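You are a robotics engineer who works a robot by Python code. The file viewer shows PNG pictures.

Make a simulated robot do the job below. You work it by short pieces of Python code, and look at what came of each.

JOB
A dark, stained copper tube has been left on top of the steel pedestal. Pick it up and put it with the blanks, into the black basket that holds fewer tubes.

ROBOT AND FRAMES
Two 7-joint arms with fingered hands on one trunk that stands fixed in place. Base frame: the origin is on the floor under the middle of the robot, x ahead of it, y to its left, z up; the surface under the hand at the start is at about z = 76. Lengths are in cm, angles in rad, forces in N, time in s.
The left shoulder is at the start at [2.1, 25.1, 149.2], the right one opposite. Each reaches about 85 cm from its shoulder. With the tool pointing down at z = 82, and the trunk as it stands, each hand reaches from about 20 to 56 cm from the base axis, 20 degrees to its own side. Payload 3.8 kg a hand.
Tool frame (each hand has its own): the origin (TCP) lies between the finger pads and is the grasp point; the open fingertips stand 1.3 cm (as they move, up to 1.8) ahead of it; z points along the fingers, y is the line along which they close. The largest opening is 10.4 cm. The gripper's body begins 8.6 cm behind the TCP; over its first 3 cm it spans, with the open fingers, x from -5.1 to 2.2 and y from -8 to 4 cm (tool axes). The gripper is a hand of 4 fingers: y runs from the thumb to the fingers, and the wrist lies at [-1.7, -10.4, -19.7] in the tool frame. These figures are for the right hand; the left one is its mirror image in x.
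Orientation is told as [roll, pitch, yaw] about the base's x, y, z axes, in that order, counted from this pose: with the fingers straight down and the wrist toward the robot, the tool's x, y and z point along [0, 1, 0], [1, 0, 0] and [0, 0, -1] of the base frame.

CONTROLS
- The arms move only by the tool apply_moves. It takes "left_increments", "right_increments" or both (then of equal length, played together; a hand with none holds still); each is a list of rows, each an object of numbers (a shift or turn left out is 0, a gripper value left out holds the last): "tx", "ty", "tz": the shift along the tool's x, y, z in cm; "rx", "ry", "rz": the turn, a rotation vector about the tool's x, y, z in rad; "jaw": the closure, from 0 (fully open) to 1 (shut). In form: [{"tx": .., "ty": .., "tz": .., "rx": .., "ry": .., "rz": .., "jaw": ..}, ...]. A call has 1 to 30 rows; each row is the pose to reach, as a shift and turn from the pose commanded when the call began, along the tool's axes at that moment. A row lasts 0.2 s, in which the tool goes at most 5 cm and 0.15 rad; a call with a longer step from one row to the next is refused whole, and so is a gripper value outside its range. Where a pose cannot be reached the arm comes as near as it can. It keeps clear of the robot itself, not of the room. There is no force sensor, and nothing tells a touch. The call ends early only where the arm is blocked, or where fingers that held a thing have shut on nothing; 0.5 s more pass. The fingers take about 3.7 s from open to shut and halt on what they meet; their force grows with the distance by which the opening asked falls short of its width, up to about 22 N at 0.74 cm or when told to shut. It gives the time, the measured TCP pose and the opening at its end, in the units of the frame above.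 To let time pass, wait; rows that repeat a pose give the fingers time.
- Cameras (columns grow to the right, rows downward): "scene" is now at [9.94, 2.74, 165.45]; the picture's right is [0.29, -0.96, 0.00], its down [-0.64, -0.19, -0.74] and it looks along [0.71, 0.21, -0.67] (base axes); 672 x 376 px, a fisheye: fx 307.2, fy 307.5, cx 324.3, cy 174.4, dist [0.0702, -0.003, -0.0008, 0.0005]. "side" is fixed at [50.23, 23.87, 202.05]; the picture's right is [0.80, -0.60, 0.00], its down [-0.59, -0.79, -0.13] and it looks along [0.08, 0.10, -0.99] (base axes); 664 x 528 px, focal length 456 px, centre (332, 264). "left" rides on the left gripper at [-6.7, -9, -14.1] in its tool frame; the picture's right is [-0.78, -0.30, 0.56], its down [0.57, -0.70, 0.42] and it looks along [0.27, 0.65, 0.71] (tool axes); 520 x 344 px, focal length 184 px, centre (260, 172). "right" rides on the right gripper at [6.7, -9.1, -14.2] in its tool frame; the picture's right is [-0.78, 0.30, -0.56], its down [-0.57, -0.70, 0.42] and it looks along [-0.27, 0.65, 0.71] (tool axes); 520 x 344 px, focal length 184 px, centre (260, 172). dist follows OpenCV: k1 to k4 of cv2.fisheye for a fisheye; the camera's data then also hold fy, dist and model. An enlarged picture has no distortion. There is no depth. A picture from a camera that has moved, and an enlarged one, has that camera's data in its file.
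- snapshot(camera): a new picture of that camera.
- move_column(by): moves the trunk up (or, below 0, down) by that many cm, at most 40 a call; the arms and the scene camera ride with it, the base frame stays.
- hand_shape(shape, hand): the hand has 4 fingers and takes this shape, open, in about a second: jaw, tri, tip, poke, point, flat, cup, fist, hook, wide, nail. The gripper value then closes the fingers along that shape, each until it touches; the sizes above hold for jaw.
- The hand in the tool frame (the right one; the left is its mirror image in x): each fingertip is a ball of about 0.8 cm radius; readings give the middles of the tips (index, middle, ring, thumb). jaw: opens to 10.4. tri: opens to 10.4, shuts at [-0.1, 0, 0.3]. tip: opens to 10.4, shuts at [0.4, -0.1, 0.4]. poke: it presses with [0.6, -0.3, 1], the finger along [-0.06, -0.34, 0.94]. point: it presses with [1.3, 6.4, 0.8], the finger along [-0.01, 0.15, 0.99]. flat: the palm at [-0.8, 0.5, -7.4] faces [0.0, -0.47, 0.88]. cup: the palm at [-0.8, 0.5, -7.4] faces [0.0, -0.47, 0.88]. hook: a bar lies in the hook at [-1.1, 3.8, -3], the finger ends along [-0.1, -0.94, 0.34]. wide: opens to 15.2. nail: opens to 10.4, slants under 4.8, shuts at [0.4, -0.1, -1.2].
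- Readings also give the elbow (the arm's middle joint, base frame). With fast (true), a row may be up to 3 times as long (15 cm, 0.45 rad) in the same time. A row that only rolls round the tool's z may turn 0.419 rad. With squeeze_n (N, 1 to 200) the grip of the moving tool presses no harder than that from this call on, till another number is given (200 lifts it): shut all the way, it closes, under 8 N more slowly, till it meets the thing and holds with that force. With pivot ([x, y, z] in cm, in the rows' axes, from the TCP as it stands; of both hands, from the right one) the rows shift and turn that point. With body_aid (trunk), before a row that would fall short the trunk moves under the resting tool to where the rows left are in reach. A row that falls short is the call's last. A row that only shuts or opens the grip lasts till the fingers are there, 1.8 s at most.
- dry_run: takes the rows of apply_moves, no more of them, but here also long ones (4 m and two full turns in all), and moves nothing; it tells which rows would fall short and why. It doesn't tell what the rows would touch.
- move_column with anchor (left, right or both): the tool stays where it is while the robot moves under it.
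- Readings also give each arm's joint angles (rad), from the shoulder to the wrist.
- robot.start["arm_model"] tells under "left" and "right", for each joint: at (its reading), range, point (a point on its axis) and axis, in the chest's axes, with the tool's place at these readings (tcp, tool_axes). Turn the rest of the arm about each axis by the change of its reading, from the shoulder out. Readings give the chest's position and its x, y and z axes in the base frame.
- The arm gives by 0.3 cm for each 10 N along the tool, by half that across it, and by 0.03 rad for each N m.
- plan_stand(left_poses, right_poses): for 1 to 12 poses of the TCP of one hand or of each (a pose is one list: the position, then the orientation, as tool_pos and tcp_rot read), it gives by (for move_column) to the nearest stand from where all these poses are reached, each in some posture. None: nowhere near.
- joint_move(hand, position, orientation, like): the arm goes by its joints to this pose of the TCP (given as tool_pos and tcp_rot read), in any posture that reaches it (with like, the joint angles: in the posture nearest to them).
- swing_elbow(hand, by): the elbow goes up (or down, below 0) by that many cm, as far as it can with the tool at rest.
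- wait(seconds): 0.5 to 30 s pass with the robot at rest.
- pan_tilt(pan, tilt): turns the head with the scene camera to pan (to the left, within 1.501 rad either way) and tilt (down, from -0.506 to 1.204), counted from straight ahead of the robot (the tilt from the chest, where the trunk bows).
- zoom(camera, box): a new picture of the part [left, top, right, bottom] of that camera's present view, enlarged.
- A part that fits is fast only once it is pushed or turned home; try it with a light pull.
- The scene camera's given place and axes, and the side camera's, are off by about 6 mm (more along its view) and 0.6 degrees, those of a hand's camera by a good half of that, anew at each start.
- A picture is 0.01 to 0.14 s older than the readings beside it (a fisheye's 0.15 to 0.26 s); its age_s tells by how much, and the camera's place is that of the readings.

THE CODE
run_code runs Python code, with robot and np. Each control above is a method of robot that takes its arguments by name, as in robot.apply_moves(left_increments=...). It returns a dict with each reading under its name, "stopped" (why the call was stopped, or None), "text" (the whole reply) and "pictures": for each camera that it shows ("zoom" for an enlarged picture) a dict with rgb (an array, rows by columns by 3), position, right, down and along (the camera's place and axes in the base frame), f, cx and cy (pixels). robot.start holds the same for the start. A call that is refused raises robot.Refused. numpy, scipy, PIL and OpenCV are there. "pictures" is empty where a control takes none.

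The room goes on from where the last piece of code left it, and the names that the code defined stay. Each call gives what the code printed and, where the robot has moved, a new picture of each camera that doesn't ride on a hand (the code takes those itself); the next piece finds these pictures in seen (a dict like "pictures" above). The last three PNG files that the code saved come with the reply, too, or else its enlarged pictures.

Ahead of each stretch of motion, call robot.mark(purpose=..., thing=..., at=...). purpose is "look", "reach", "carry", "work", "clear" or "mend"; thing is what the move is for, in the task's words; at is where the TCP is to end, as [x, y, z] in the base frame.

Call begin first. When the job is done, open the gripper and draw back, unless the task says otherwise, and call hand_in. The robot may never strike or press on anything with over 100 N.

Request:
begin()

```text
The code runs in /workdir/runs/start0.
time: 0.0
left_tool_pos: [35.14, 47.02, 137.1]
left_tcp_rot: [0.0, 0.001, -0.001]
left_opening: 10.38
left_shape: jaw
left_fingertips: [[-1.2, 6.01, 0.31], [1.11, 5.97, 0.43], [3.45, 6.04, 0.02], [0.03, -6.04, 0.09]]
left_joint angles: [-0.311, 1.213, 0.853, 2.21, 1.325, -1.583, 0.353]
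left_elbow: [1.21, 55.88, 139.85]
right_tool_pos: [50.49, -0.94, 138.67]
right_tcp_rot: [-0.001, 0.003, -0.002]
right_opening: 10.38
right_shape: jaw
right_fingertips: [[1.24, 5.86, 0.26], [-1.08, 5.96, 0.43], [-3.5, 5.94, -0.06], [-0.01, -6.04, 0.12]]
right_joint angles: [1.777, 0.304, -1.52, 1.738, -2.002, 1.557, -1.712]
right_elbow: [33.1, -31.68, 155.9]
trunk travel left (down, up): [-64.2, 11.4]
chest position: [0.38, 0.2, 149.13]
chest axes: [[1.0, -0.0002, -0.005], [0.0002, 1.0, -0.0014], [0.005, 0.0014, 1.0]]
head pan, tilt: [0.29, 0.731]
at 0 s; pictures: scene, side
```

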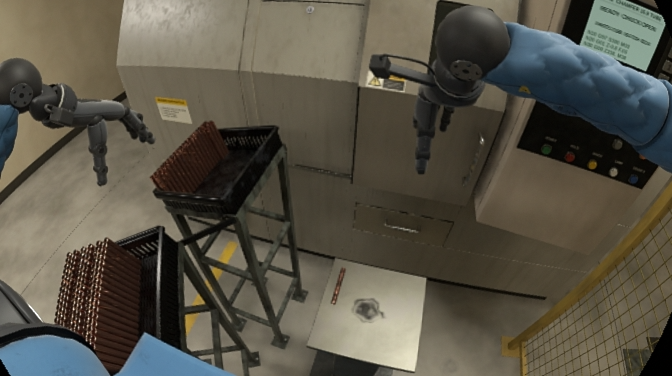

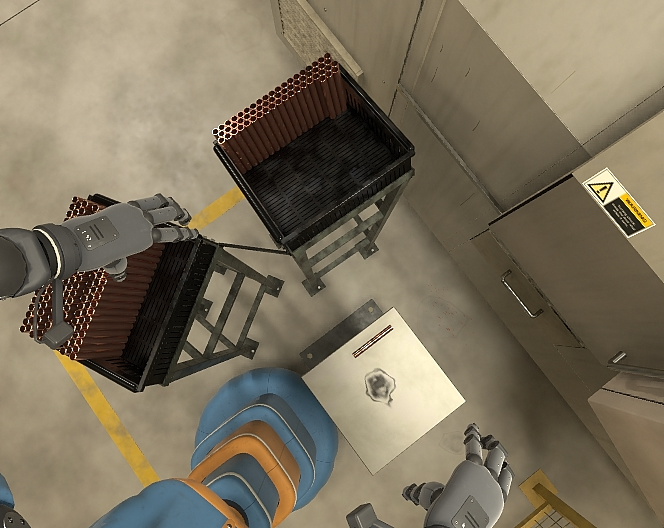

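```python
print(robot.start.keys())
print(robot.start['arm_model'])
for k,v in robot.start['pictures'].items():
    print(k,{a:b for a,b in v.items() if a!='rgb'})
z1=robot.zoom(camera='side',box=[330,300,420,380])
z2=robot.zoom(camera='scene',box=[295,250,385,330])
z3=robot.zoom(camera='side',box=[195,40,435,280])
for z in (z1,z2,z3):
    print(z['text']); print({a:b for a,b in z['pictures']['zoom'].items() if a!='rgb'})
```

```text
dict_keys(['stopped', 'text', 'time', 'left_tool_pos', 'left_tcp_rot', 'left_opening', 'left_shape', 'left_fingertips', 'left_joint angles', 'left_elbow', 'right_tool_pos', 'right_tcp_rot', 'right_opening', 'right_shape', 'right_fingertips', 'right_joint angles', 'right_elbow', 'trunk travel left (down, up)', 'chest position', 'chest axes', 'head pan, tilt', 'pictures', 'arm_model'])
{'left': {'at': [-0.31154, 1.21231, 0.85312, 2.20906, 1.32523, -1.58232, 0.35203], 'range': [[-1.15192, 2.96706], [-0.40143, 2.56563], [-2.56563, 2.56563], [0.03491, 2.51327], [-2.86234, 2.86234], [-2.00713, 2.00713], [-3.00197, 3.00197]], 'point': [[1.66, 17.96, 0.11], [1.66, 24.86, 0.12], [0.63, 33.92, -3.1], [0.71, 55.84, -9.22], [8.97, 55.23, -3.67], [23.93, 48.22, 8.01], [27.27, 48.24, 3.64]], 'axis': [[0.0, -1.0, -0.0014], [0.9526, 0.0004, -0.3043], [0.1068, -0.9369, 0.3329], [0.5302, -0.2296, -0.8162], [-0.7391, 0.3464, -0.5776], [-0.274, -0.9381, -0.212], [-0.6068, -0.0024, 0.7949]], 'slides': [False, False, False, False, False, False, False], 'tcp': [34.5, 46.6, -11.58], 'tool_axes': [[-0.0001, 1.0, 0.0029], [1.0, 0.0001, 0.0062], [0.0062, 0.0029, -1.0]]}, 'right': {'at': [1.77657, 0.30404, -1.52088, 1.73905, -2.00172, 1.55753, -1.71269], 'range': [[-1.15192, 2.96706], [-0.40143, 2.56563], [-2.56563, 2.56563], [0.03491, 2.51327], [-2.86234, 2.86234], [-2.00713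, 2.00713], [-3.00197, 3.00197]], 'point': [[1.66, -18.37, 0.06], [1.66, -25.27, 0.05], [10.69, -28.17, 1.95], [32.59, -32.11, 6.72], [36.62, -23.09, 8.09], [39.08, -3.07, 9.66], [42.42, -3.06, 5.28]], 'axis': [[0.0, -1.0, -0.0014], [0.2066, 0.0014, -0.9784], [0.9336, -0.2996, 0.1967], [-0.221, -0.049, 0.974], [0.1218, 0.9895, 0.0774], [-0.7869, 0.1438, -0.6001], [0.6065, 0.0009, -0.7951]], 'slides': [False, False, False, False, False, False, False], 'tcp': [49.64, -1.36, -9.93], 'tool_axes': [[0.0014, 1.0, 0.0023], [1.0, -0.0015, 0.0059], [0.0059, 0.0023, -1.0]]}}
scene {'position': array([  9.94,   2.74, 165.45]), 'right': array([ 2.856e-01, -9.583e-01,  7.000e-04]), 'down': array([-0.6421, -0.1919, -0.7423]), 'along': array([ 0.7115,  0.2116, -0.6701]), 'f': 307.2, 'cx': 324.3, 'cy': 174.4, 'fy': 307.5, 'dist': array([ 0.0702, -0.003 , -0.0008,  0.0005]), 'model': 'fisheye', 'age_s': 0.238}
right {'position': array([ 41.48,   5.73, 152.99]), 'right': array([ 0.2958, -0.7763,  0.5567]), 'down': array([-0.703 , -0.5714, -0.4233]), 'along': array([ 0.6467, -0.2662, -0.7148]), 'f': 184.4, 'cx': 260.0, 'cy': 172.0, 'age_s': 0.131}
left {'position': array([ 26.15,  40.3 , 151.27]), 'right': array([-0.297 , -0.7754, -0.5573]), 'down': array([-0.7017,  0.5731, -0.4233]), 'along': array([ 0.6476,  0.2653, -0.7143]), 'f': 184.4, 'cx': 260.0, 'cy': 172.0, 'age_s': 0.12}
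side {'position': array([ 50.23,  23.87, 202.05]), 'right': array([ 0.8009, -0.5988,  0.    ]), 'down': array([-0.594 , -0.7946, -0.1254]), 'along': array([ 0.0751,  0.1004, -0.9921]), 'f': 455.5, 'cx': 332.0, 'cy': 264.0, 'age_s': 0.127}
6.60 times; it has an f, cx and cy of its own
{'position': array([ 50.23,  23.87, 202.05]), 'right': array([ 0.8009, -0.5988,  0.    ]), 'down': array([-0.594 , -0.7946, -0.1254]), 'along': array([ 0.0751,  0.1004, -0.9921]), 'f': 3006.6, 'cx': 48.2, 'cy': -237.6, 'age_s': 0.127}
6.90 times; it has an f, cx and cy of its own
{'position': array([  9.94,   2.74, 165.45]), 'right': array([ 2.856e-01, -9.583e-01,  7.000e-04]), 'down': array([-0.6421, -0.1919, -0.7423]), 'along': array([ 0.7115,  0.2116, -0.6701]), 'f': 2118.5, 'cx': 217.5, 'cy': -510.8, 'age_s': 0.238}
2.20 times; it has an f, cx and cy of its own
{'position': array([ 50.23,  23.87, 202.05]), 'right': array([ 0.8009, -0.5988,  0.    ]), 'down': array([-0.594 , -0.7946, -0.1254]), 'along': array([ 0.0751,  0.1004, -0.9921]), 'f': 1002.2, 'cx': 369.4, 'cy': 492.8, 'age_s': 0.127}
at 0 s; pictures: 002_zoom.png, 003_zoom.png, 004_zoom.png
```

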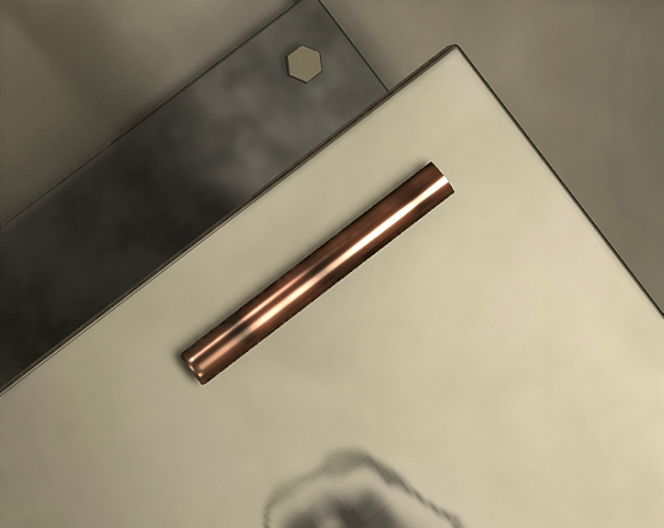

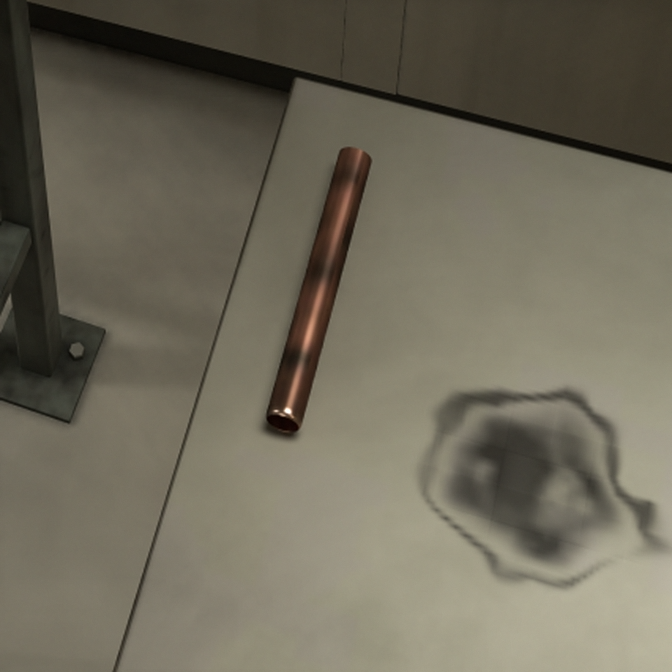

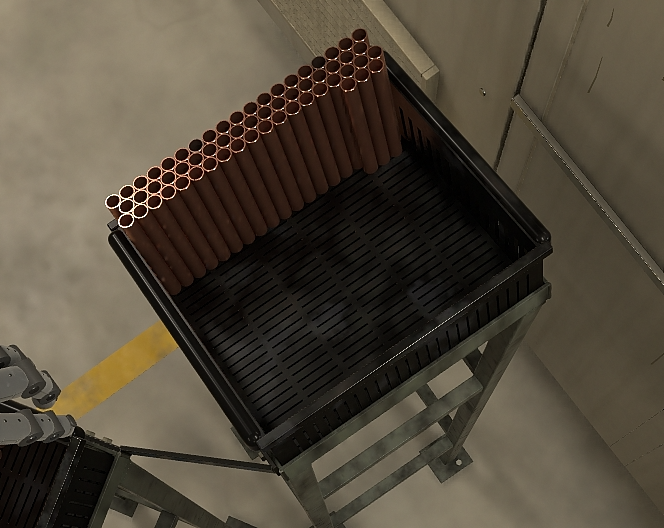

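```python
z4=robot.zoom(camera='scene',box=[145,105,295,235])
z5=robot.zoom(camera='side',box=[10,180,250,410])
z6=robot.zoom(camera='scene',box=[40,215,220,376])
for z in (z4,z5,z6):
    print(z['text']); print({a:b for a,b in z['pictures']['zoom'].items() if a!='rgb'})
```

```text
3.93 times; it has an f, cx and cy of its own
{'position': array([  9.94,   2.74, 165.45]), 'right': array([ 2.856e-01, -9.583e-01,  7.000e-04]), 'down': array([-0.6421, -0.1919, -0.7423]), 'along': array([ 0.7115,  0.2116, -0.6701]), 'f': 1208.1, 'cx': 787.3, 'cy': 355.5, 'age_s': 0.238}
2.30 times; it has an f, cx and cy of its own
{'position': array([ 50.23,  23.87, 202.05]), 'right': array([ 0.8009, -0.5988,  0.    ]), 'down': array([-0.594 , -0.7946, -0.1254]), 'along': array([ 0.0751,  0.1004, -0.9921]), 'f': 1045.8, 'cx': 762.2, 'cy': 192.8, 'age_s': 0.127}
2.01 times; it has an f, cx and cy of its own
{'position': array([  9.94,   2.74, 165.45]), 'right': array([ 2.856e-01, -9.583e-01,  7.000e-04]), 'down': array([-0.6421, -0.1919, -0.7423]), 'along': array([ 0.7115,  0.2116, -0.6701]), 'f': 616.7, 'cx': 889.0, 'cy': -21.2, 'age_s': 0.238}
at 0 s; pictures: 005_zoom.png, 006_zoom.png, 007_zoom.png
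```

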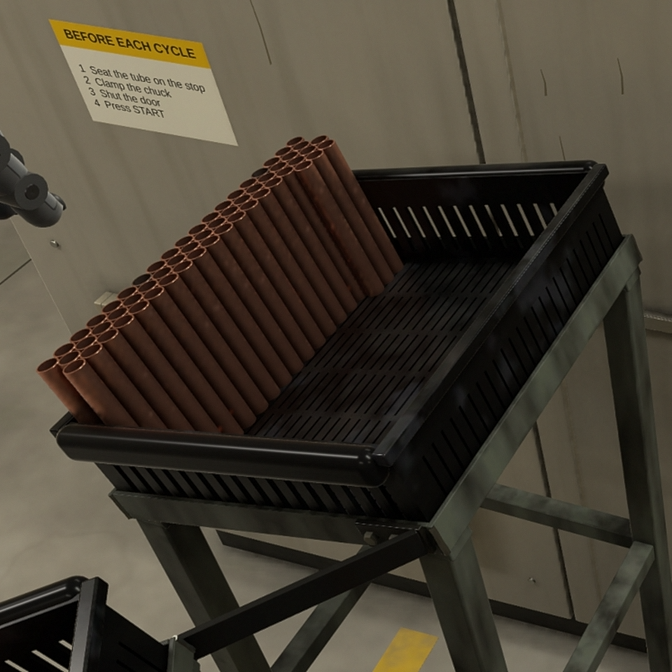

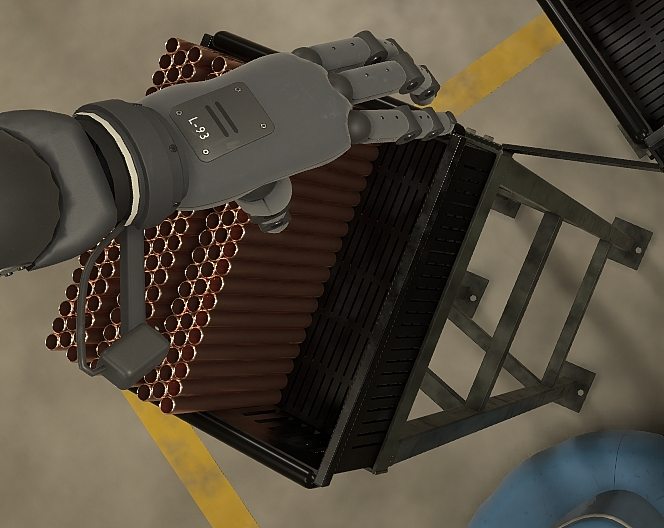

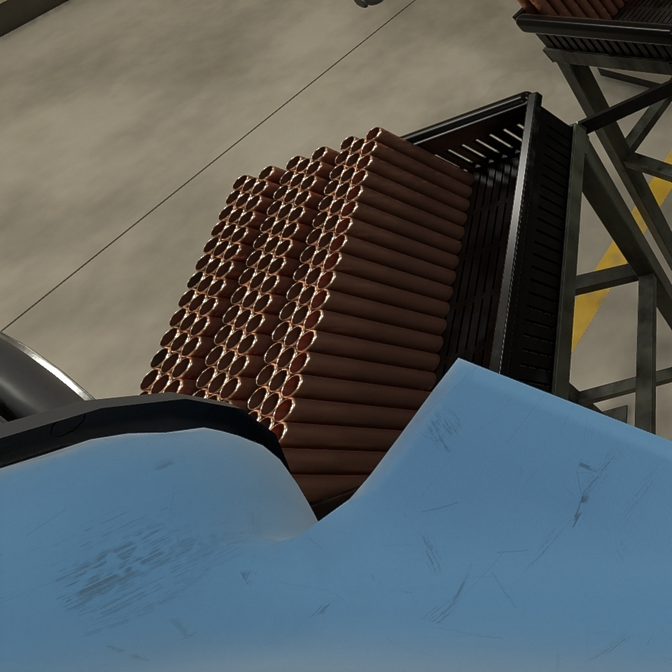

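```python
from PIL import Image
for c in ('left','right'):
    s=robot.snapshot(camera=c)
    p=s['pictures'][c]
    globals()['p0_'+c]=p
    Image.fromarray(p['rgb']).resize((1040,688),Image.LANCZOS).save(c+'0.png')
```

```text
at 0 s; pictures: left0.png, right0.png
```

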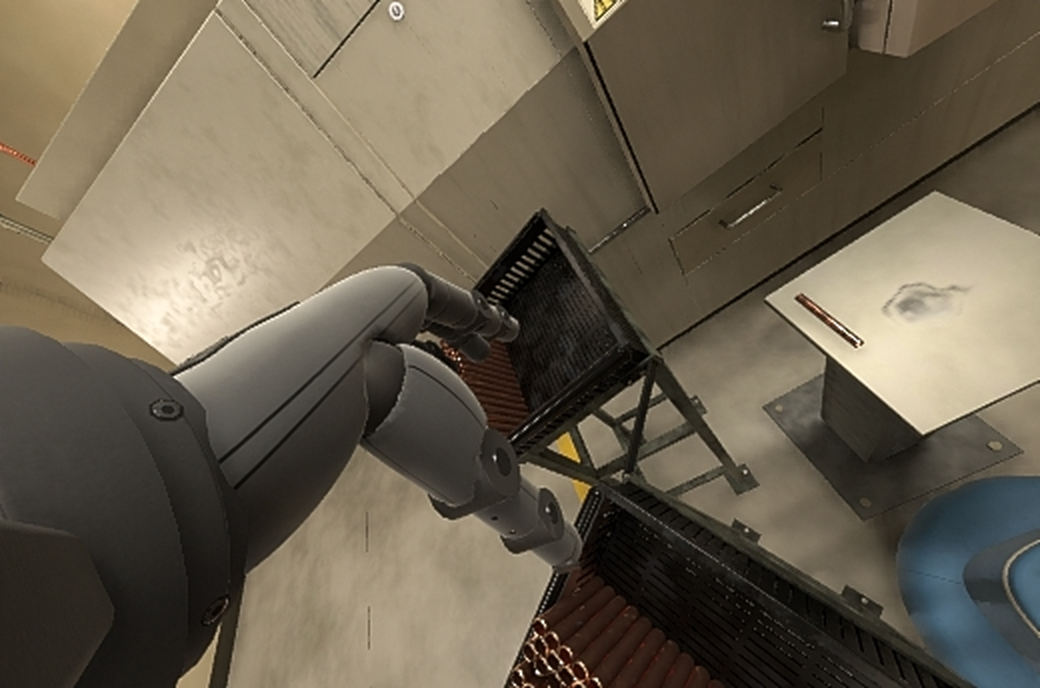

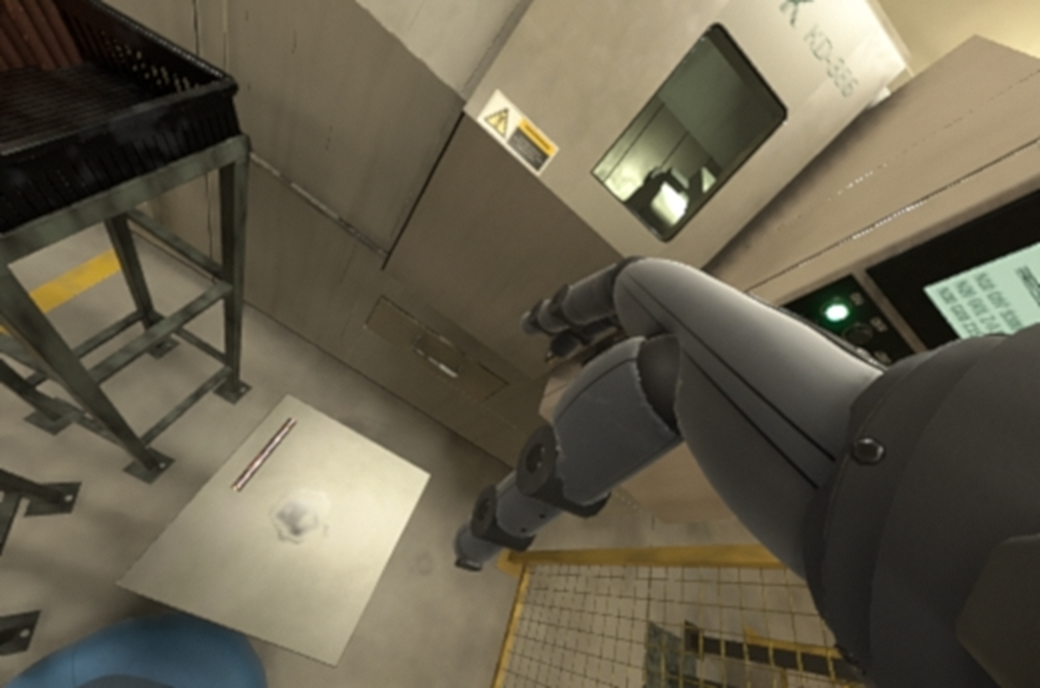

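```python
np.set_printoptions(precision=2,suppress=True)
import cv2
def ray(p,u,v):
    if p.get('model')=='fisheye':
        K=np.array([[p['f'],0,p['cx']],[0,p['fy'],p['cy']],[0,0,1]])
        x,y=cv2.fisheye.undistortPoints(np.array([[[u,v]]],float),K,np.array(p['dist']))[0,0]
    else:
        x=(u-p['cx'])/p['f']; y=(v-p['cy'])/p['f']
    d=x*p['right']+y*p['down']+p['along']
    return np.array(p['position'],float), d/np.linalg.norm(d)
def tri(*rs):
    A=np.zeros((3,3));b=np.zeros(3)
    for o,d in rs:
        M=np.eye(3)-np.outer(d,d);A+=M;b+=M@o
    X=np.linalg.solve(A,b)
    return X,np.array([np.linalg.norm(np.cross(X-o,d)) for o,d in rs])
def onz(r,z):
    o,d=r; return o+d*(z-o[2])/d[2]
def proj(p,X):
    d=np.array(X)-p['position']; z=d@p['along']
    return np.array([p['cx']+p['f']*(d@p['right'])/z,p['cy']+p['f']*(d@p['down'])/z])
Z=lambda z:z['pictures']['zoom']
S0=robot.start['pictures']['side'];C0=robot.start['pictures']['scene']
print('far end',tri(ray(Z(z1),442,177),ray(Z(z2),355,157),ray(p0_left,798/2,297/2),ray(p0_right,293/2,420/2)))
print('near end',tri(ray(Z(z1),192,369),ray(Z(z2),283,421),ray(p0_left,861/2,344/2),ray(p0_right,236/2,489/2)))
for nm,rs in (('far',(ray(Z(z1),442,177),ray(Z(z2),355,157),ray(p0_left,798/2,297/2),ray(p0_right,293/2,420/2))),('near',(ray(Z(z1),192,369),ray(Z(z2),283,421),ray(p0_left,861/2,344/2),ray(p0_right,236/2,489/2)))):
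    print(nm,[onz(r,76.8) for r in rs])
print('ped FL',tri(ray(Z(z1),456,45),ray(Z(z2),296,77),ray(p0_left,765/2,299/2),ray(p0_right,289/2,394/2)))
print('ped FR',tri(ray(S0,465,401),ray(C0,426.5,278),ray(p0_left,935/2,191/2),ray(p0_right,430/2,475/2)))
print('ped NL',tri(ray(S0,302,376),ray(C0,306,346),ray(p0_left,922/2,433/2),ray(p0_right,117/2,583/2)))
print('ped NR',tri(ray(S0,374,474),ray(C0,415,372),ray(p0_right,335/2,665/2)))
print('basket high far',tri(ray(Z(z3),548,243),ray(Z(z4),600,165),ray(p0_left,543/2,209/2),ray(p0_right,235/2,83/2)))
print('basket high near',tri(ray(Z(z3),260,442),ray(Z(z4),383,455)))
print('basket low near',tri(ray(Z(z3),114,235),ray(Z(z4),62,437)))
print('tube top near back',tri(ray(Z(z3),113,202),ray(Z(z4),48,366)))
print('tube top far back',tri(ray(Z(z3),359,35),ray(Z(z4),297,141)))
print('tube top far front',tri(ray(Z(z3),376,65),ray(Z(z4),326,143)))
print('tube bottom far',tri(ray(Z(z3),397,156),ray(Z(z4),400,272)))
```

```text
far end (array([63.09, 12.22, 73.99]), array([0.67, 0.53, 0.22, 0.44]))
near end (array([49.72, 12.15, 74.37]), array([0.68, 0.54, 0.26, 0.31]))
far [array([62.4, 13. , 76.8]), array([61.68, 11.46, 76.8 ]), array([61.52, 13.27, 76.8 ]), array([62.76, 11.98, 76.8 ])]
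near [array([49.44, 12.97, 76.8 ]), array([48.89, 11.42, 76.8 ]), array([48.74, 12.95, 76.8 ]), array([49.77, 11.95, 76.8 ])]
ped FL (array([67.11, 16.09, 72.96]), array([0.77, 0.45, 0.3 , 0.53]))
ped FR (array([ 66.76, -16.04,  73.69]), array([0.84, 0.49, 0.34, 0.55]))
ped NL (array([34.74, 16.23, 72.88]), array([0.64, 0.54, 0.24, 0.17]))
ped NR (array([ 34.91, -16.21,  73.01]), array([0.58, 0.58, 0.1 ]))
basket high far (array([ 84.8 ,  41.09, 112.07]), array([0.8 , 0.57, 0.33, 0.68]))
basket high near (array([ 52.27,  42.49, 110.08]), array([0.7, 0.7]))
basket low near (array([ 53.03,  70.79, 102.61]), array([0.54, 0.54]))
tube top near back (array([ 54.79,  71.  , 107.99]), array([0.61, 0.61]))
tube top far back (array([ 84.25,  70.07, 108.89]), array([0.66, 0.66]))
tube top far front (array([ 83.26,  66.1 , 109.99]), array([0.56, 0.56]))
tube bottom far (array([83.38, 62.26, 96.82]), array([0.55, 0.55]))
at 0 s; pictures: none, as the robot has not moved
```

```python
from PIL import ImageDraw
def projany(p,X):
    if p.get('model')=='fisheye':
        d=np.array(X)-p['position']; x,y,z=d@p['right'],d@p['down'],d@p['along']
        r=np.hypot(x,y); th=np.arctan2(r,z); k=p['dist']
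        td=th*(1+k[0]*th**2+k[1]*th**4+k[2]*th**6+k[3]*th**8)
        return np.array([p['cx']+p['f']*td*x/r,p['cy']+p['fy']*td*y/r])
    return proj(p,X)
def zoomat(cam,p,X,k=6):
    u,v=projany(p,X); H,W=p['rgb'].shape[:2]
    w,h=W/k/2,H/k/2
    if cam=='scene': h=w
    u=min(max(u,w),W-w); v=min(max(v,h),H-h)
    return Z(robot.zoom(camera=cam,box=[int(u-w),int(v-h),int(u+w),int(v+h)]))
def patch(cam,p,X,half=60,sc=2,k=6):
    z=zoomat(cam,p,X,k); u,v=proj(z,X); u0,v0=int(round(u))-half,int(round(v))-half
    im=Image.fromarray(z['rgb']).crop((u0,v0,u0+2*half,v0+2*half)).resize((2*half*sc,2*half*sc),Image.BICUBIC)
    q={a:b for a,b in z.items() if a!='rgb'}; q['f']=z['f']*sc; q['cx']=(z['cx']-u0)*sc; q['cy']=(z['cy']-v0)*sc
    return im,q
def mosaic(name,cams,pts,half=60,sc=2):
    n=2*half*sc; M=Image.new('RGB',(n*len(cams),n*len(pts))); out={}
    for i,(pn,X) in enumerate(pts.items()):
        for j,(c,p) in enumerate(cams.items()):
            try: im,q=patch(c,p,X,half,sc)
            except Exception as e: print(pn,c,e); continue
            q['cx']+=j*n;q['cy']+=i*n; out[pn,c]=q
            M.paste(im,(j*n,i*n)); d=ImageDraw.Draw(M); d.text((j*n+3,i*n+3),pn+' '+c,fill=(0,255,255)); d.rectangle((j*n,i*n,j*n+n,i*n+n),outline=(0,0,255))
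    M.save(name); return out
cams0={'side':S0,'scene':C0,'left':p0_left,'right':p0_right}
m1=mosaic('m1.png',cams0,{'FL':[67.1,16.1,73],'FR':[66.8,-16,73.5],'NL':[34.7,16.2,73],'NR':[34.9,-16.2,73]})
m2=mosaic('m2.png',cams0,{'tf':[63.1,12.2,74],'tn':[49.7,12.15,74.3],'bhf':[84.8,41.1,112],'bhn':[52.3,42.5,110]})
print(onz(ray(S0,319,286),1),onz(ray(S0,372.5,250),1),onz(ray(S0,275,288),1),onz(ray(S0,250,350),1))
m3=mosaic('m3.png',cams0,{'b1':onz(ray(S0,319,286),1),'b2':onz(ray(S0,372.5,250),1),'b3':onz(ray(S0,277,288),1),'b4':onz(ray(S0,253,351),1)})
```

```text
[54.97 39.8   1.  ] [83.71 38.43  1.  ] [38.87 50.74  1.  ] [14.36 35.38  1.  ]
at 0 s; pictures: m1.png, m2.png, m3.png
```

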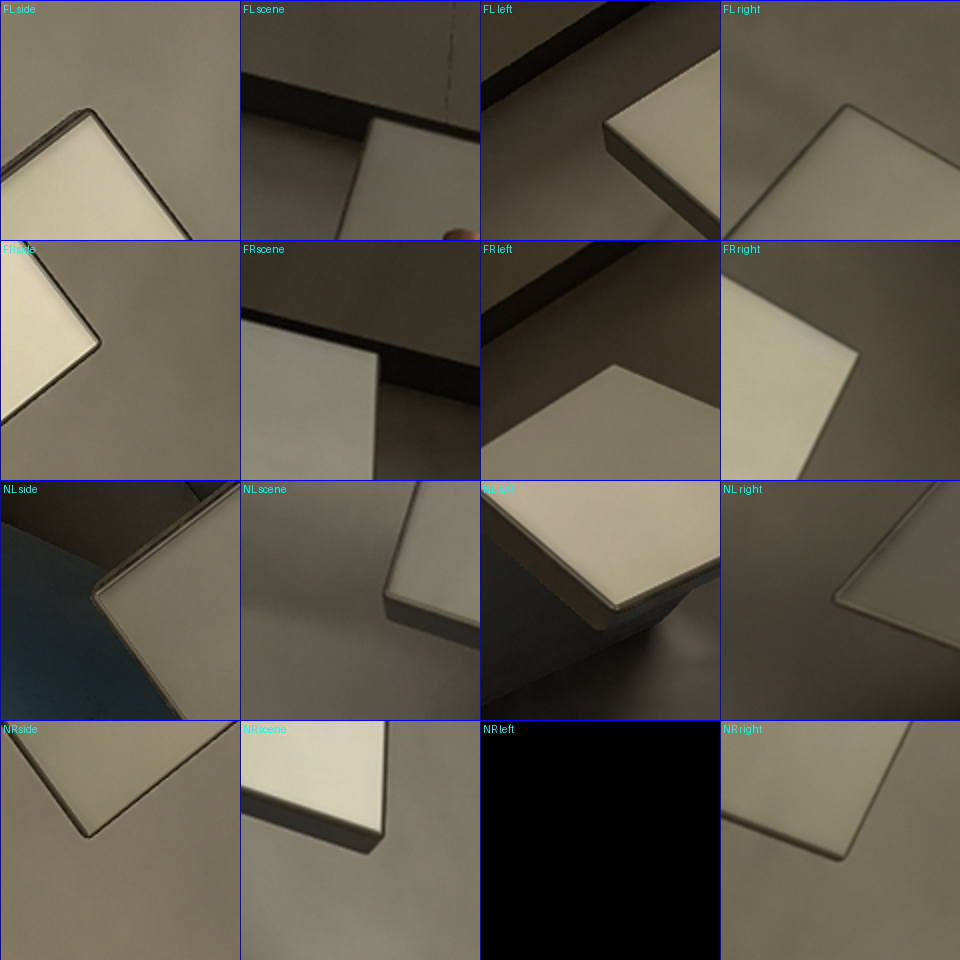

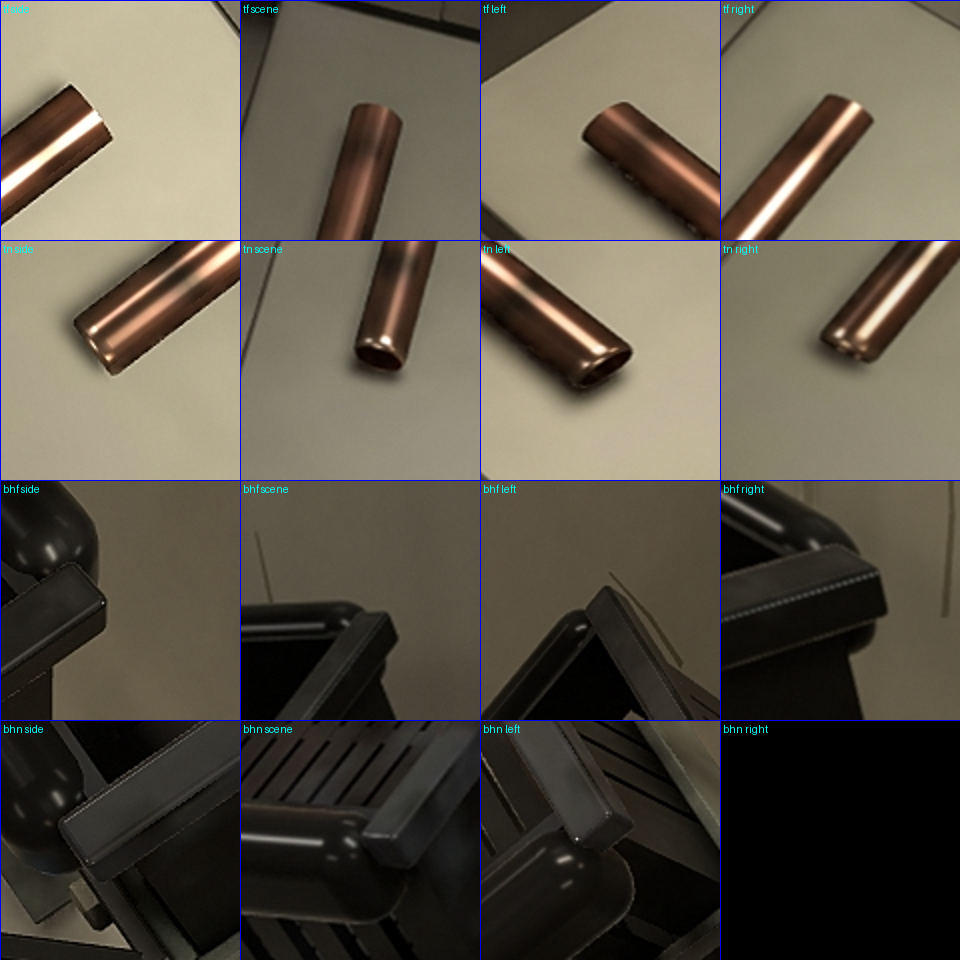

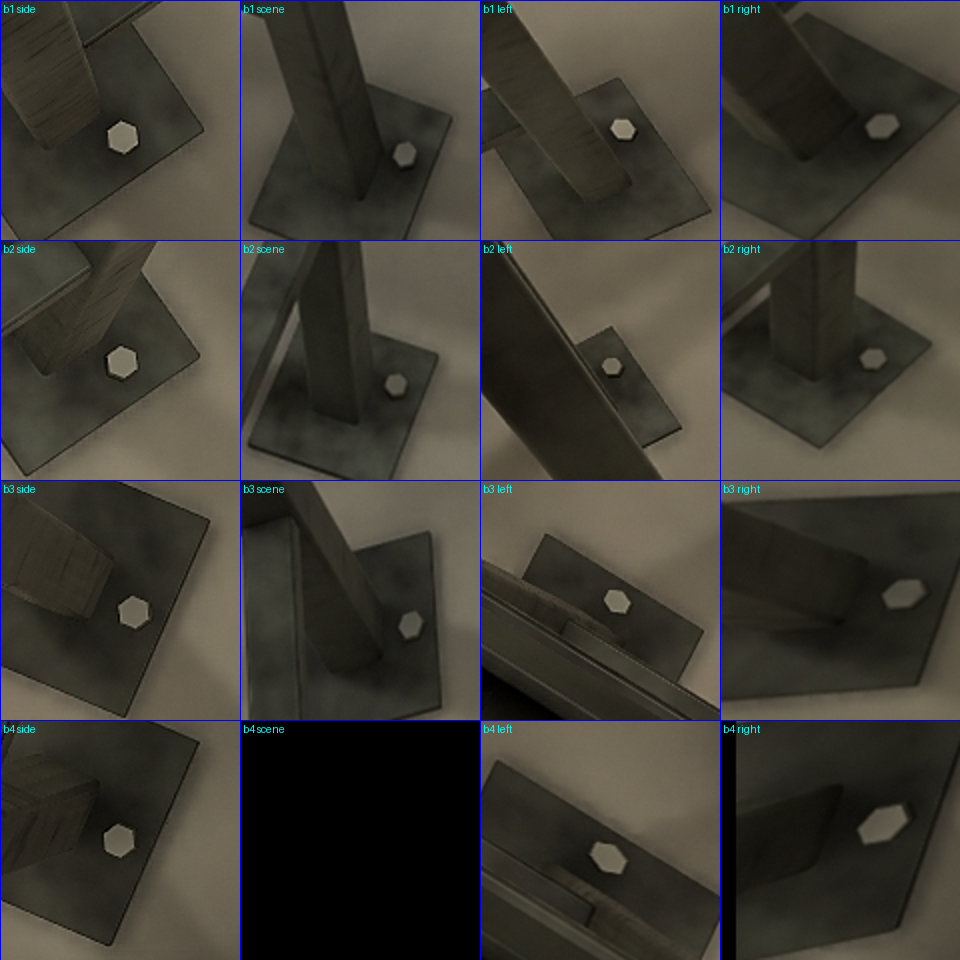

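```python
from scipy.optimize import least_squares
from scipy.spatial.transform import Rotation as Rot
obs=[]  # (point, cam, picture, u, v, sigma_px)
def add(m,pn,d,s=2.0):
    for c,uv in d.items(): obs.append((pn,c,m[pn,c],uv[0],uv[1],s))
add(m1,'FL',dict(side=(90,109),scene=(372,118),left=(604,122),right=(847,103)))
add(m1,'FR',dict(side=(101,344),scene=(380,353),left=(614,364),right=(860,354)))
add(m1,'NL',dict(side=(92,597),scene=(384,595),left=(617,610),right=(832,600)))
add(m1,'NR',dict(side=(87,838),scene=(384,835),right=(844,860)))
add(m2,'tf',dict(side=(91,111),scene=(378,115),left=(607,120),right=(851,108)))
add(m2,'tn',dict(side=(94,349),scene=(379,357),left=(605,368),right=(845,350)))
add(m2,'bhf',dict(side=(105,601),scene=(388,613),left=(609,587),right=(875,568)),4)
add(m2,'bhn',dict(side=(88,864),scene=(397,838),left=(610,815)),3)
add(m3,'b1',dict(side=(123,137),scene=(405,154),left=(623,129),right=(883,126)),1.5)
add(m3,'b2',dict(side=(122,362),scene=(396,384),left=(612,366),right=(874,358)),1.5)
add(m3,'b3',dict(side=(133,612),scene=(411,625),left=(617,601),right=(904,594)),1.5)
add(m3,'b4',dict(side=(119,841),left=(608,858),right=(883,824)),1.5)
CN=['side','scene','left','right']
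def corr(p,e):
    R=np.array([p['right'],p['down'],p['along']]).T
    U,_,Vt=np.linalg.svd(R);R=U@Vt
    q=dict(p); q['position']=p['position']+R@e[:3]; R2=R@Rot.from_rotvec(e[3:]).as_matrix()
    q['right'],q['down'],q['along']=R2.T
    return q
def BA(extra=None):
    names=sorted({o[0] for o in obs})
    X0=np.array([tri(*[ray(o[2],o[3],o[4]) for o in obs if o[0]==n])[0] for n in names])
    def res(x):
        E=x[:24].reshape(4,6); P=dict(zip(names,x[24:].reshape(-1,3))); r=[]
        for pn,c,p,u,v,s in obs:
            r+=list((proj(corr(p,E[CN.index(c)]),P[pn])-[u,v])/s)
        for i in range(4):
            k=1 if i<2 else .55
            r+=list(E[i]/(k*np.array([.4,.4,.7,.007,.007,.007])))
        zs=np.array([P[n][2] for n in('FL','FR','NL','NR')]); r+=list((zs-zs.mean())/.05)
        r+=[(P[n][2]-zs.mean()-.85)/.08 for n in('tf','tn')]
        zb=np.array([P[n][2] for n in('b1','b2','b3','b4')]); r+=list((zb-zb.mean())/.05); r.append((zb.mean()-1.2)/.4)
        if extra: r+=extra(E,P)
        return np.array(r)
    s=least_squares(res,np.r_[np.zeros(24),X0.ravel()],x_scale='jac')
    sd=np.sqrt(np.diag(np.linalg.inv(s.jac.T@s.jac)))
    E=dict(zip(CN,s.x[:24].reshape(4,6))); P=dict(zip(names,s.x[24:].reshape(-1,3)))
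    print('rms',np.sqrt(np.mean(s.fun**2)),'max',abs(s.fun).max())
    for c in CN: print(c,E[c][:3],np.degrees(E[c][3:]))
    for n,d in zip(names,sd[24:].reshape(-1,3)): print(n,P[n],d)
    return E,P
E,P=BA()
za=Z(robot.zoom(camera='side',box=[205,95,315,205]))
zb=Z(robot.zoom(camera='side',box=[270,45,380,155]))
zc=Z(robot.zoom(camera='scene',box=[180,135,255,210]))
def save(p,n,g=0.6): Image.fromarray((255*(p['rgb']/255.)**g).astype(np.uint8)).save(n)
save(za,'za.png');save(zb,'zb.png');save(zc,'zc.png')
```

```text
rms 0.426058130971958 max 1.3847349932930775
side [ 0.28  0.09 -0.2 ] [-0.16  0.11  0.25]
scene [-0.41 -0.11 -0.75] [0.36 0.01 0.41]
left [ 0.1  -0.2  -0.29] [ 0.21 -0.08 -0.31]
right [-0.24 -0.02  0.11] [-0.14 -0.18 -0.13]
FL [66.48 16.14 75.17] [0.28 0.23 0.29]
FR [ 66.39 -15.8   75.16] [0.29 0.27 0.29]
NL [34.52 16.16 75.17] [0.25 0.22 0.29]
NR [ 34.5  -15.74  75.17] [0.26 0.25 0.3 ]
b1 [54.78 38.36  1.08] [0.38 0.35 0.39]
b2 [83.83 37.33  1.08] [0.41 0.37 0.39]
b3 [39.87 48.73  1.08] [0.37 0.36 0.39]
b4 [15.21 33.57  1.08] [0.38 0.35 0.39]
bhf [ 84.37  40.38 113.12] [0.29 0.22 0.25]
bhn [ 51.8   41.58 111.89] [0.23 0.2  0.27]
tf [62.58 12.2  76.07] [0.27 0.23 0.29]
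tn [49.43 12.22 76.01] [0.25 0.22 0.29]
at 0 s; pictures: za.png, zb.png, zc.png
```

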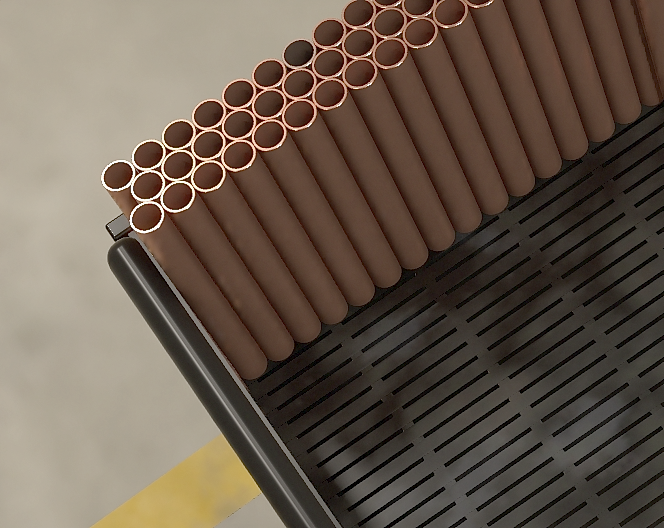

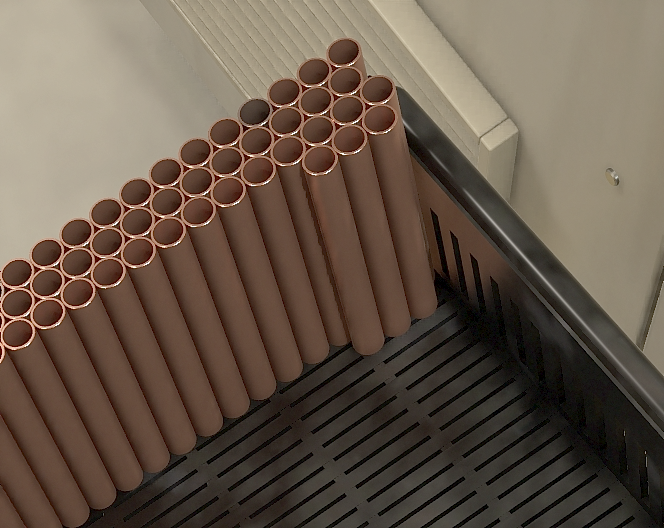

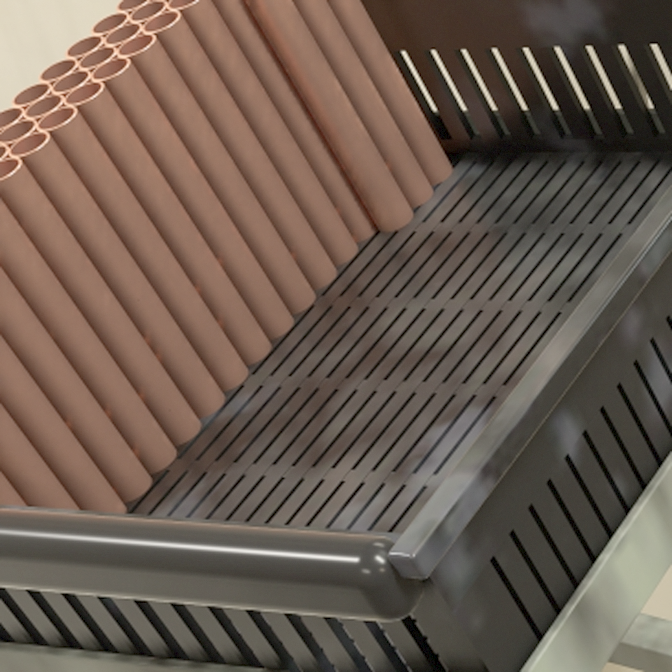

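```python
sd_=lambda p:corr(p,E['side']); sc_=lambda p:corr(p,E['scene']); lf_=lambda p:corr(p,E['left']); rt_=lambda p:corr(p,E['right'])
zd=Z(robot.zoom(camera='scene',box=[172,112,232,172]))
ze=Z(robot.zoom(camera='scene',box=[143,150,203,210]))
zf=Z(robot.zoom(camera='left',box=[215,130,335,235]))
save(zd,'zd.png');save(ze,'ze.png');save(zf,'zf.png')
print('foot 4th row',tri(ray(sd_(zb),371,355),ray(sc_(zc),403,229)))
```

```text
foot 4th row (array([79.3 , 61.38, 98.92]), array([0.09, 0.09]))
at 0 s; pictures: zd.png, ze.png, zf.png
```

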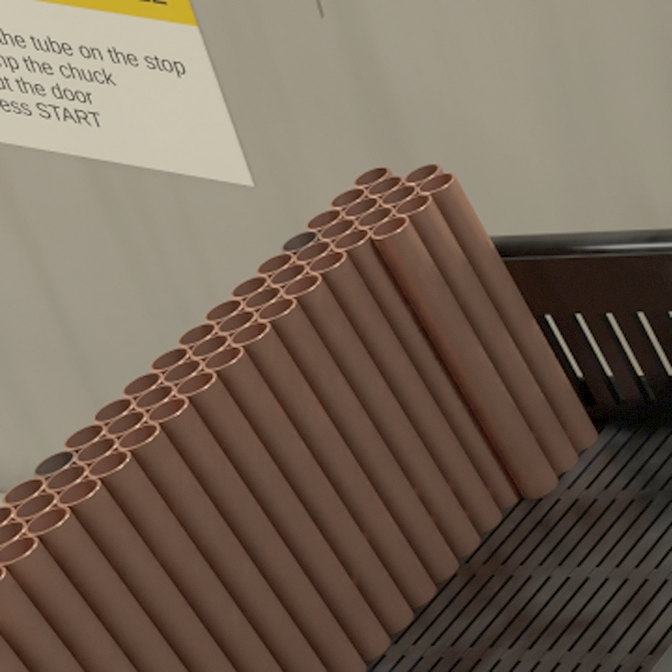

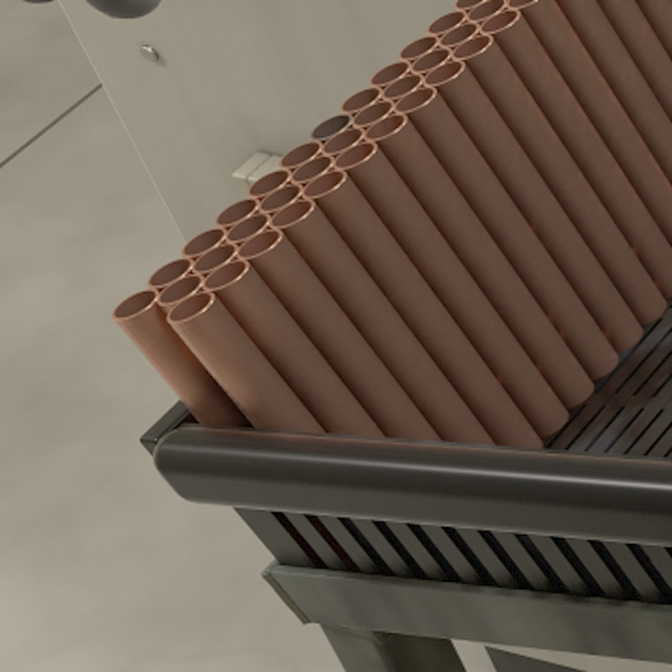

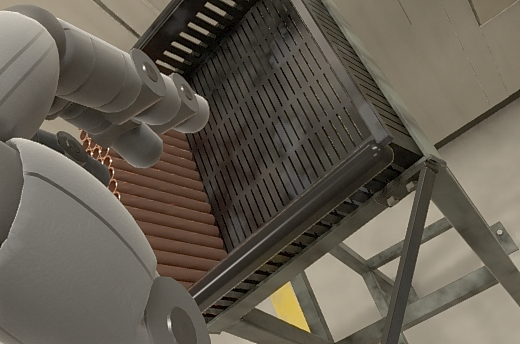

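```python
T={}
T['r1_1']=tri(ray(sd_(za),117,175),ray(sc_(ze),135,305))
T['r3_1']=tri(ray(sd_(za),147,217),ray(sc_(ze),191,308))
T['r1_7']=tri(ray(sd_(za),298,53),ray(sc_(ze),331,127))
T['r3_7']=tri(ray(sd_(za),329,95),ray(sc_(ze),386,126))
T['r1_15']=tri(ray(sd_(zb),254,112),ray(sc_(zd),300,242))
T['r1_18']=tri(ray(sd_(zb),343,52),ray(sc_(zd),372,177))
T['r4_a']=tri(ray(sd_(zb),320,159),ray(sc_(zd),390,227))
T['r4_c']=tri(ray(sd_(zb),379,119),ray(sc_(zd),437,183))
T['lowrim near']=tri(ray(sd_(za),106,227),ray(sc_(ze),141,440))
for k,v in T.items(): print(k,v)
A=np.array([T[k][0] for k in T if k[0]=='r'])
ex=T['r1_18'][0]-T['r1_1'][0]; ex/=np.linalg.norm(ex); print('ex',ex,(P['bhf']-P['bhn'])/np.linalg.norm(P['bhf']-P['bhn']))
ey=T['lowrim near'][0]-P['bhn']; print(np.linalg.norm(ey), ey@ex); ey-=ex*(ey@ex); ey/=np.linalg.norm(ey); ez=np.cross(ex,ey); print(ey,ez, np.degrees(np.arccos(ez[2])))
RB=np.array([ex,ey,ez]).T; OB=P['bhn']
toB=lambda X:(np.array(X)-OB)@RB
fromB=lambda X:OB+RB@np.array(X,float)
for k,v in T.items(): print(k,toB(v[0]))
print('foot',toB([79.3,61.38,98.92]))
# near basket
print('near basket high far corner',tri(ray(sd_(Z(z5)),463,128),ray(sc_(Z(z6)),538,95)))
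print('near basket high near corner',onz(ray(sd_(Z(z5)),325,486),112))
print('near basket tube top',tri(ray(sd_(Z(z5)),220,64),ray(sc_(Z(z6)),374,134)))
print('door lower left',tri(ray(sd_(S0),489,224),ray(rt_(p0_right),385/2,268/2),ray(lf_(p0_left),655/2,212/2)))
print('door upper left',tri(ray(sd_(S0),572,173),ray(rt_(p0_right),464/2,111/2),ray(lf_(p0_left),585/2,42/2)))
print('panel corner',tri(ray(sd_(S0),588,399),ray(sc_(C0),476,220)))
```

```text
r1_1 (array([ 54.65,  70.19, 109.79]), array([0.02, 0.02]))
r3_1 (array([ 54.55,  67.53, 110.41]), array([0.04, 0.04]))
r1_7 (array([ 64.29,  69.79, 110.18]), array([0.03, 0.03]))
r3_7 (array([ 64.12,  67.02, 110.95]), array([0.03, 0.03]))
r1_15 (array([ 78.71,  69.24, 110.69]), array([0.04, 0.04]))
r1_18 (array([ 83.53,  69.04, 110.88]), array([0.03, 0.03]))
r4_a (array([ 79.41,  65.25, 111.67]), array([0.04, 0.04]))
r4_c (array([ 82.55,  65.08, 111.85]), array([0.02, 0.02]))
lowrim near (array([ 53.  ,  70.99, 104.74]), array([0.04, 0.04]))
ex [ 1.   -0.04  0.04] [ 1.   -0.04  0.04]
30.29530923774076 -0.24345011846958003
[ 0.05  0.97 -0.24] [-0.03  0.24  0.97] 13.82474038987768
r1_1 [ 1.62 28.4   4.67]
r3_1 [ 1.65 25.67  4.64]
r1_7 [11.28 28.38  4.69]
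r3_7 [11.25 25.5   4.78]
r1_15 [25.72 28.41  4.66]
r1_18 [30.55 28.4   4.67]
r4_a [26.61 24.34  4.65]
r4_c [29.77 24.29  4.69]
lowrim near [-0.24 30.29  0.  ]
foot [26.18 23.59 -8.65]
near basket high far corner (array([ 39.55,  53.32, 110.24]), array([0.04, 0.04]))
near basket high near corner [ 12.95  34.75 112.  ]
near basket tube top (array([ 28.26,  67.47, 112.54]), array([2.98, 2.98]))
door lower left (array([101.3 ,  18.38,  79.1 ]), array([0.37, 0.46, 0.39]))
door upper left (array([101.4 ,  18.3 , 122.01]), array([0.17, 0.1 , 0.08]))
panel corner (array([ 90.9 , -32.02,  81.95]), array([0.09, 0.09]))
at 0 s; pictures: none, as the robot has not moved
```

```python
R0=np.array([[0,1,0],[1,0,0],[0,0,-1]],float).T
Rof=lambda rpy:Rot.from_euler('xyz',rpy).as_matrix()@R0
rpyof=lambda R:Rot.from_matrix(R@R0.T).as_euler('xyz')
pose=lambda p,R:[float(a) for a in list(p)+list(rpyof(R))]
def ps(nm,*poses):
    try: r=robot.plan_stand(left_poses=list(poses)); print(nm,r['text'].replace('\n',' | '))
    except Exception as e: print(nm,'ERR',e)
G=np.array([56,12.2,76.7])
for yw in(90,-90): ps('grasp %d'%yw,pose(G,Rof([0,0,np.radians(yw)])))
for yw in(90,60,45,30,0,-90):
  for xb in (9.5,12.5):
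    Rp=RB@Rof([0,0,np.radians(yw)]); pp=fromB([xb,18.5,-7.1])
    print(pp,pp+Rp@[1.7,-10.4,-19.7])
    ps('place %d %.1f'%(yw,xb),pose(pp,Rp))
```

```text
grasp 90 by: -60.0
grasp -90 by: -50.0
[ 62.36  57.47 100.99] [ 59.63  52.12 122.51]
place 90 9.5 by: -50.0
[ 65.36  57.35 101.11] [ 62.63  52.   122.63]
place 90 12.5 by: None
[ 62.36  57.47 100.99] [ 54.77  54.5  121.8 ]
place 60 9.5 by: -40.0
[ 65.36  57.35 101.11] [ 57.77  54.38 121.91]
place 60 12.5 by: -40.0
[ 62.36  57.47 100.99] [ 52.99  56.52 121.25]
place 45 9.5 by: -40.0
[ 65.36  57.35 101.11] [ 55.98  56.4  121.36]
place 45 12.5 by: -40.0
[ 62.36  57.47 100.99] [ 51.81  58.92 120.63]
place 30 9.5 by: -40.0
[ 65.36  57.35 101.11] [ 54.8   58.8  120.74]
place 30 12.5 by: -40.0
[ 62.36  57.47 100.99] [ 51.52  64.21 119.33]
place 0 9.5 by: -40.0
[ 65.36  57.35 101.11] [ 54.52  64.09 119.44]
place 0 12.5 by: None
[ 62.36  57.47 100.99] [ 64.02  72.18 117.73]
place -90 9.5 by: None
[ 65.36  57.35 101.11] [ 67.01  72.06 117.85]
place -90 12.5 by: None
at 0 s; pictures: scene, side
```

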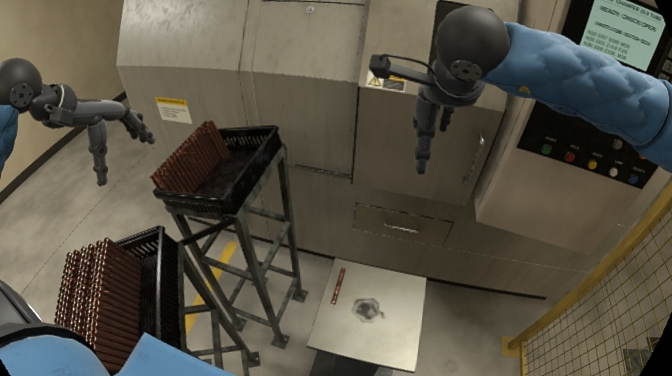

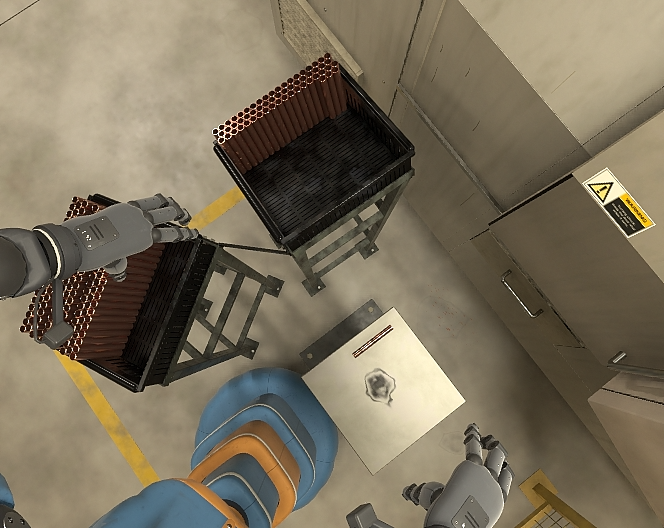

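```python
import time
WR=np.array([1.7,-10.4,-19.7])
def byof(W,pitch=0,yaw=0):
    R=Rof([0,pitch,yaw]); p=np.array(W)-R@WR
    r=robot.plan_stand(left_poses=[pose(p,R)])
    return r.get('by')
t=time.time()
for z in (150,135,120,105,90,75):
    print(z,[(x,byof([x,25,z])) for x in (40,50,55,60,65,70,80)],round(time.time()-t,1))
    if time.time()-t>100: break
```

```text
150 [(40, 0.0), (50, 0.0), (55, 0.0), (60, 0.0), (65, None), (70, None), (80, None)] 0.8
135 [(40, 0.0), (50, 0.0), (55, -20.0), (60, -20.0), (65, None), (70, None), (80, None)] 1.6
120 [(40, 0.0), (50, -20.0), (55, -30.0), (60, -50.0), (65, -50.0), (70, None), (80, None)] 2.4
105 [(40, -20.0), (50, -30.0), (55, -40.0), (60, -50.0), (65, -60.0), (70, -60.0), (80, None)] 3.2
90 [(40, -30.0), (50, -40.0), (55, -40.0), (60, -50.0), (65, -60.0), (70, -60.0), (80, None)] 4.0
75 [(40, -40.0), (50, -50.0), (55, -50.0), (60, -60.0), (65, -60.0), (70, -60.0), (80, None)] 4.8
at 0 s; pictures: scene, side
```

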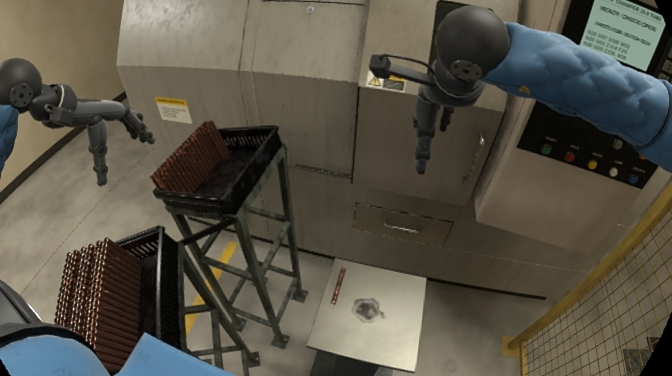

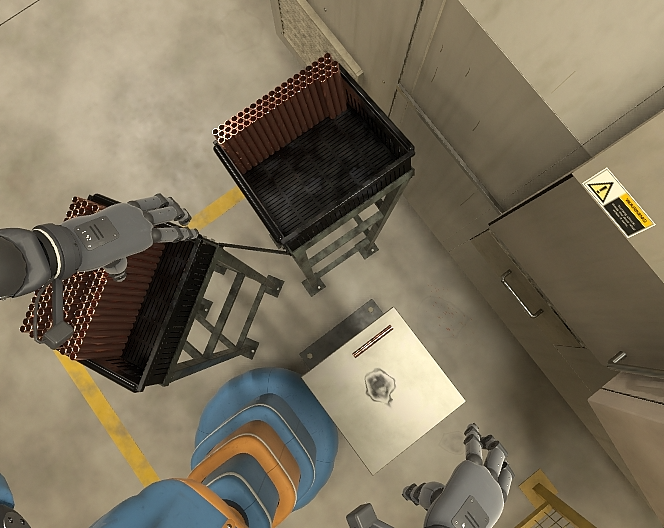

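```python
t=time.time()
arcs={}
for b in (0,-10,-20,-30,-40,-50,-60):
    c=np.array([2,25,149+b]); pts=[]
    for a in (-5,-20,-35,-50):
        d=np.array([np.cos(np.radians(a)),0,np.sin(np.radians(a))])
        lo,hi=48,85
        for i in range(7):
            m=(lo+hi)/2; r=byof(c+m*d)
            if r is not None and r>=b-0.1: lo=m
            else: hi=m
        pts.append(c+lo*d)
    arcs[b]=np.array(pts)
    print(b,[p[[0,2]] for p in pts],round(time.time()-t))
```

```text
0 [array([ 61.05, 143.83]), array([ 49.28, 131.79]), array([ 42.98, 120.31]), array([ 34.15, 110.68])] 4
-10 [array([ 52.41, 134.59]), array([ 49.55, 121.69]), array([ 43.45, 109.98]), array([ 34.34, 100.46])] 7
-20 [array([ 53.56, 124.49]), array([ 50.64, 111.3 ]), array([44.16, 99.48]), array([34.9 , 89.79])] 10
-30 [array([ 55.58, 114.31]), array([ 52.54, 100.61]), array([45.58, 88.48]), array([35.64, 78.91])] 14
-40 [array([ 58.74, 104.04]), array([55.25, 89.62]), array([47.48, 77.16]), array([36.94, 67.36])] 17
-50 [array([62.78, 93.68]), array([58.79, 78.33]), array([50.32, 65.17]), array([38.43, 55.59])] 20
-60 [array([76.31, 82.5 ]), array([71.28, 63.78]), array([60.5 , 48.04]), array([45.86, 36.73])] 24
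at 0 s; pictures: scene, side
```

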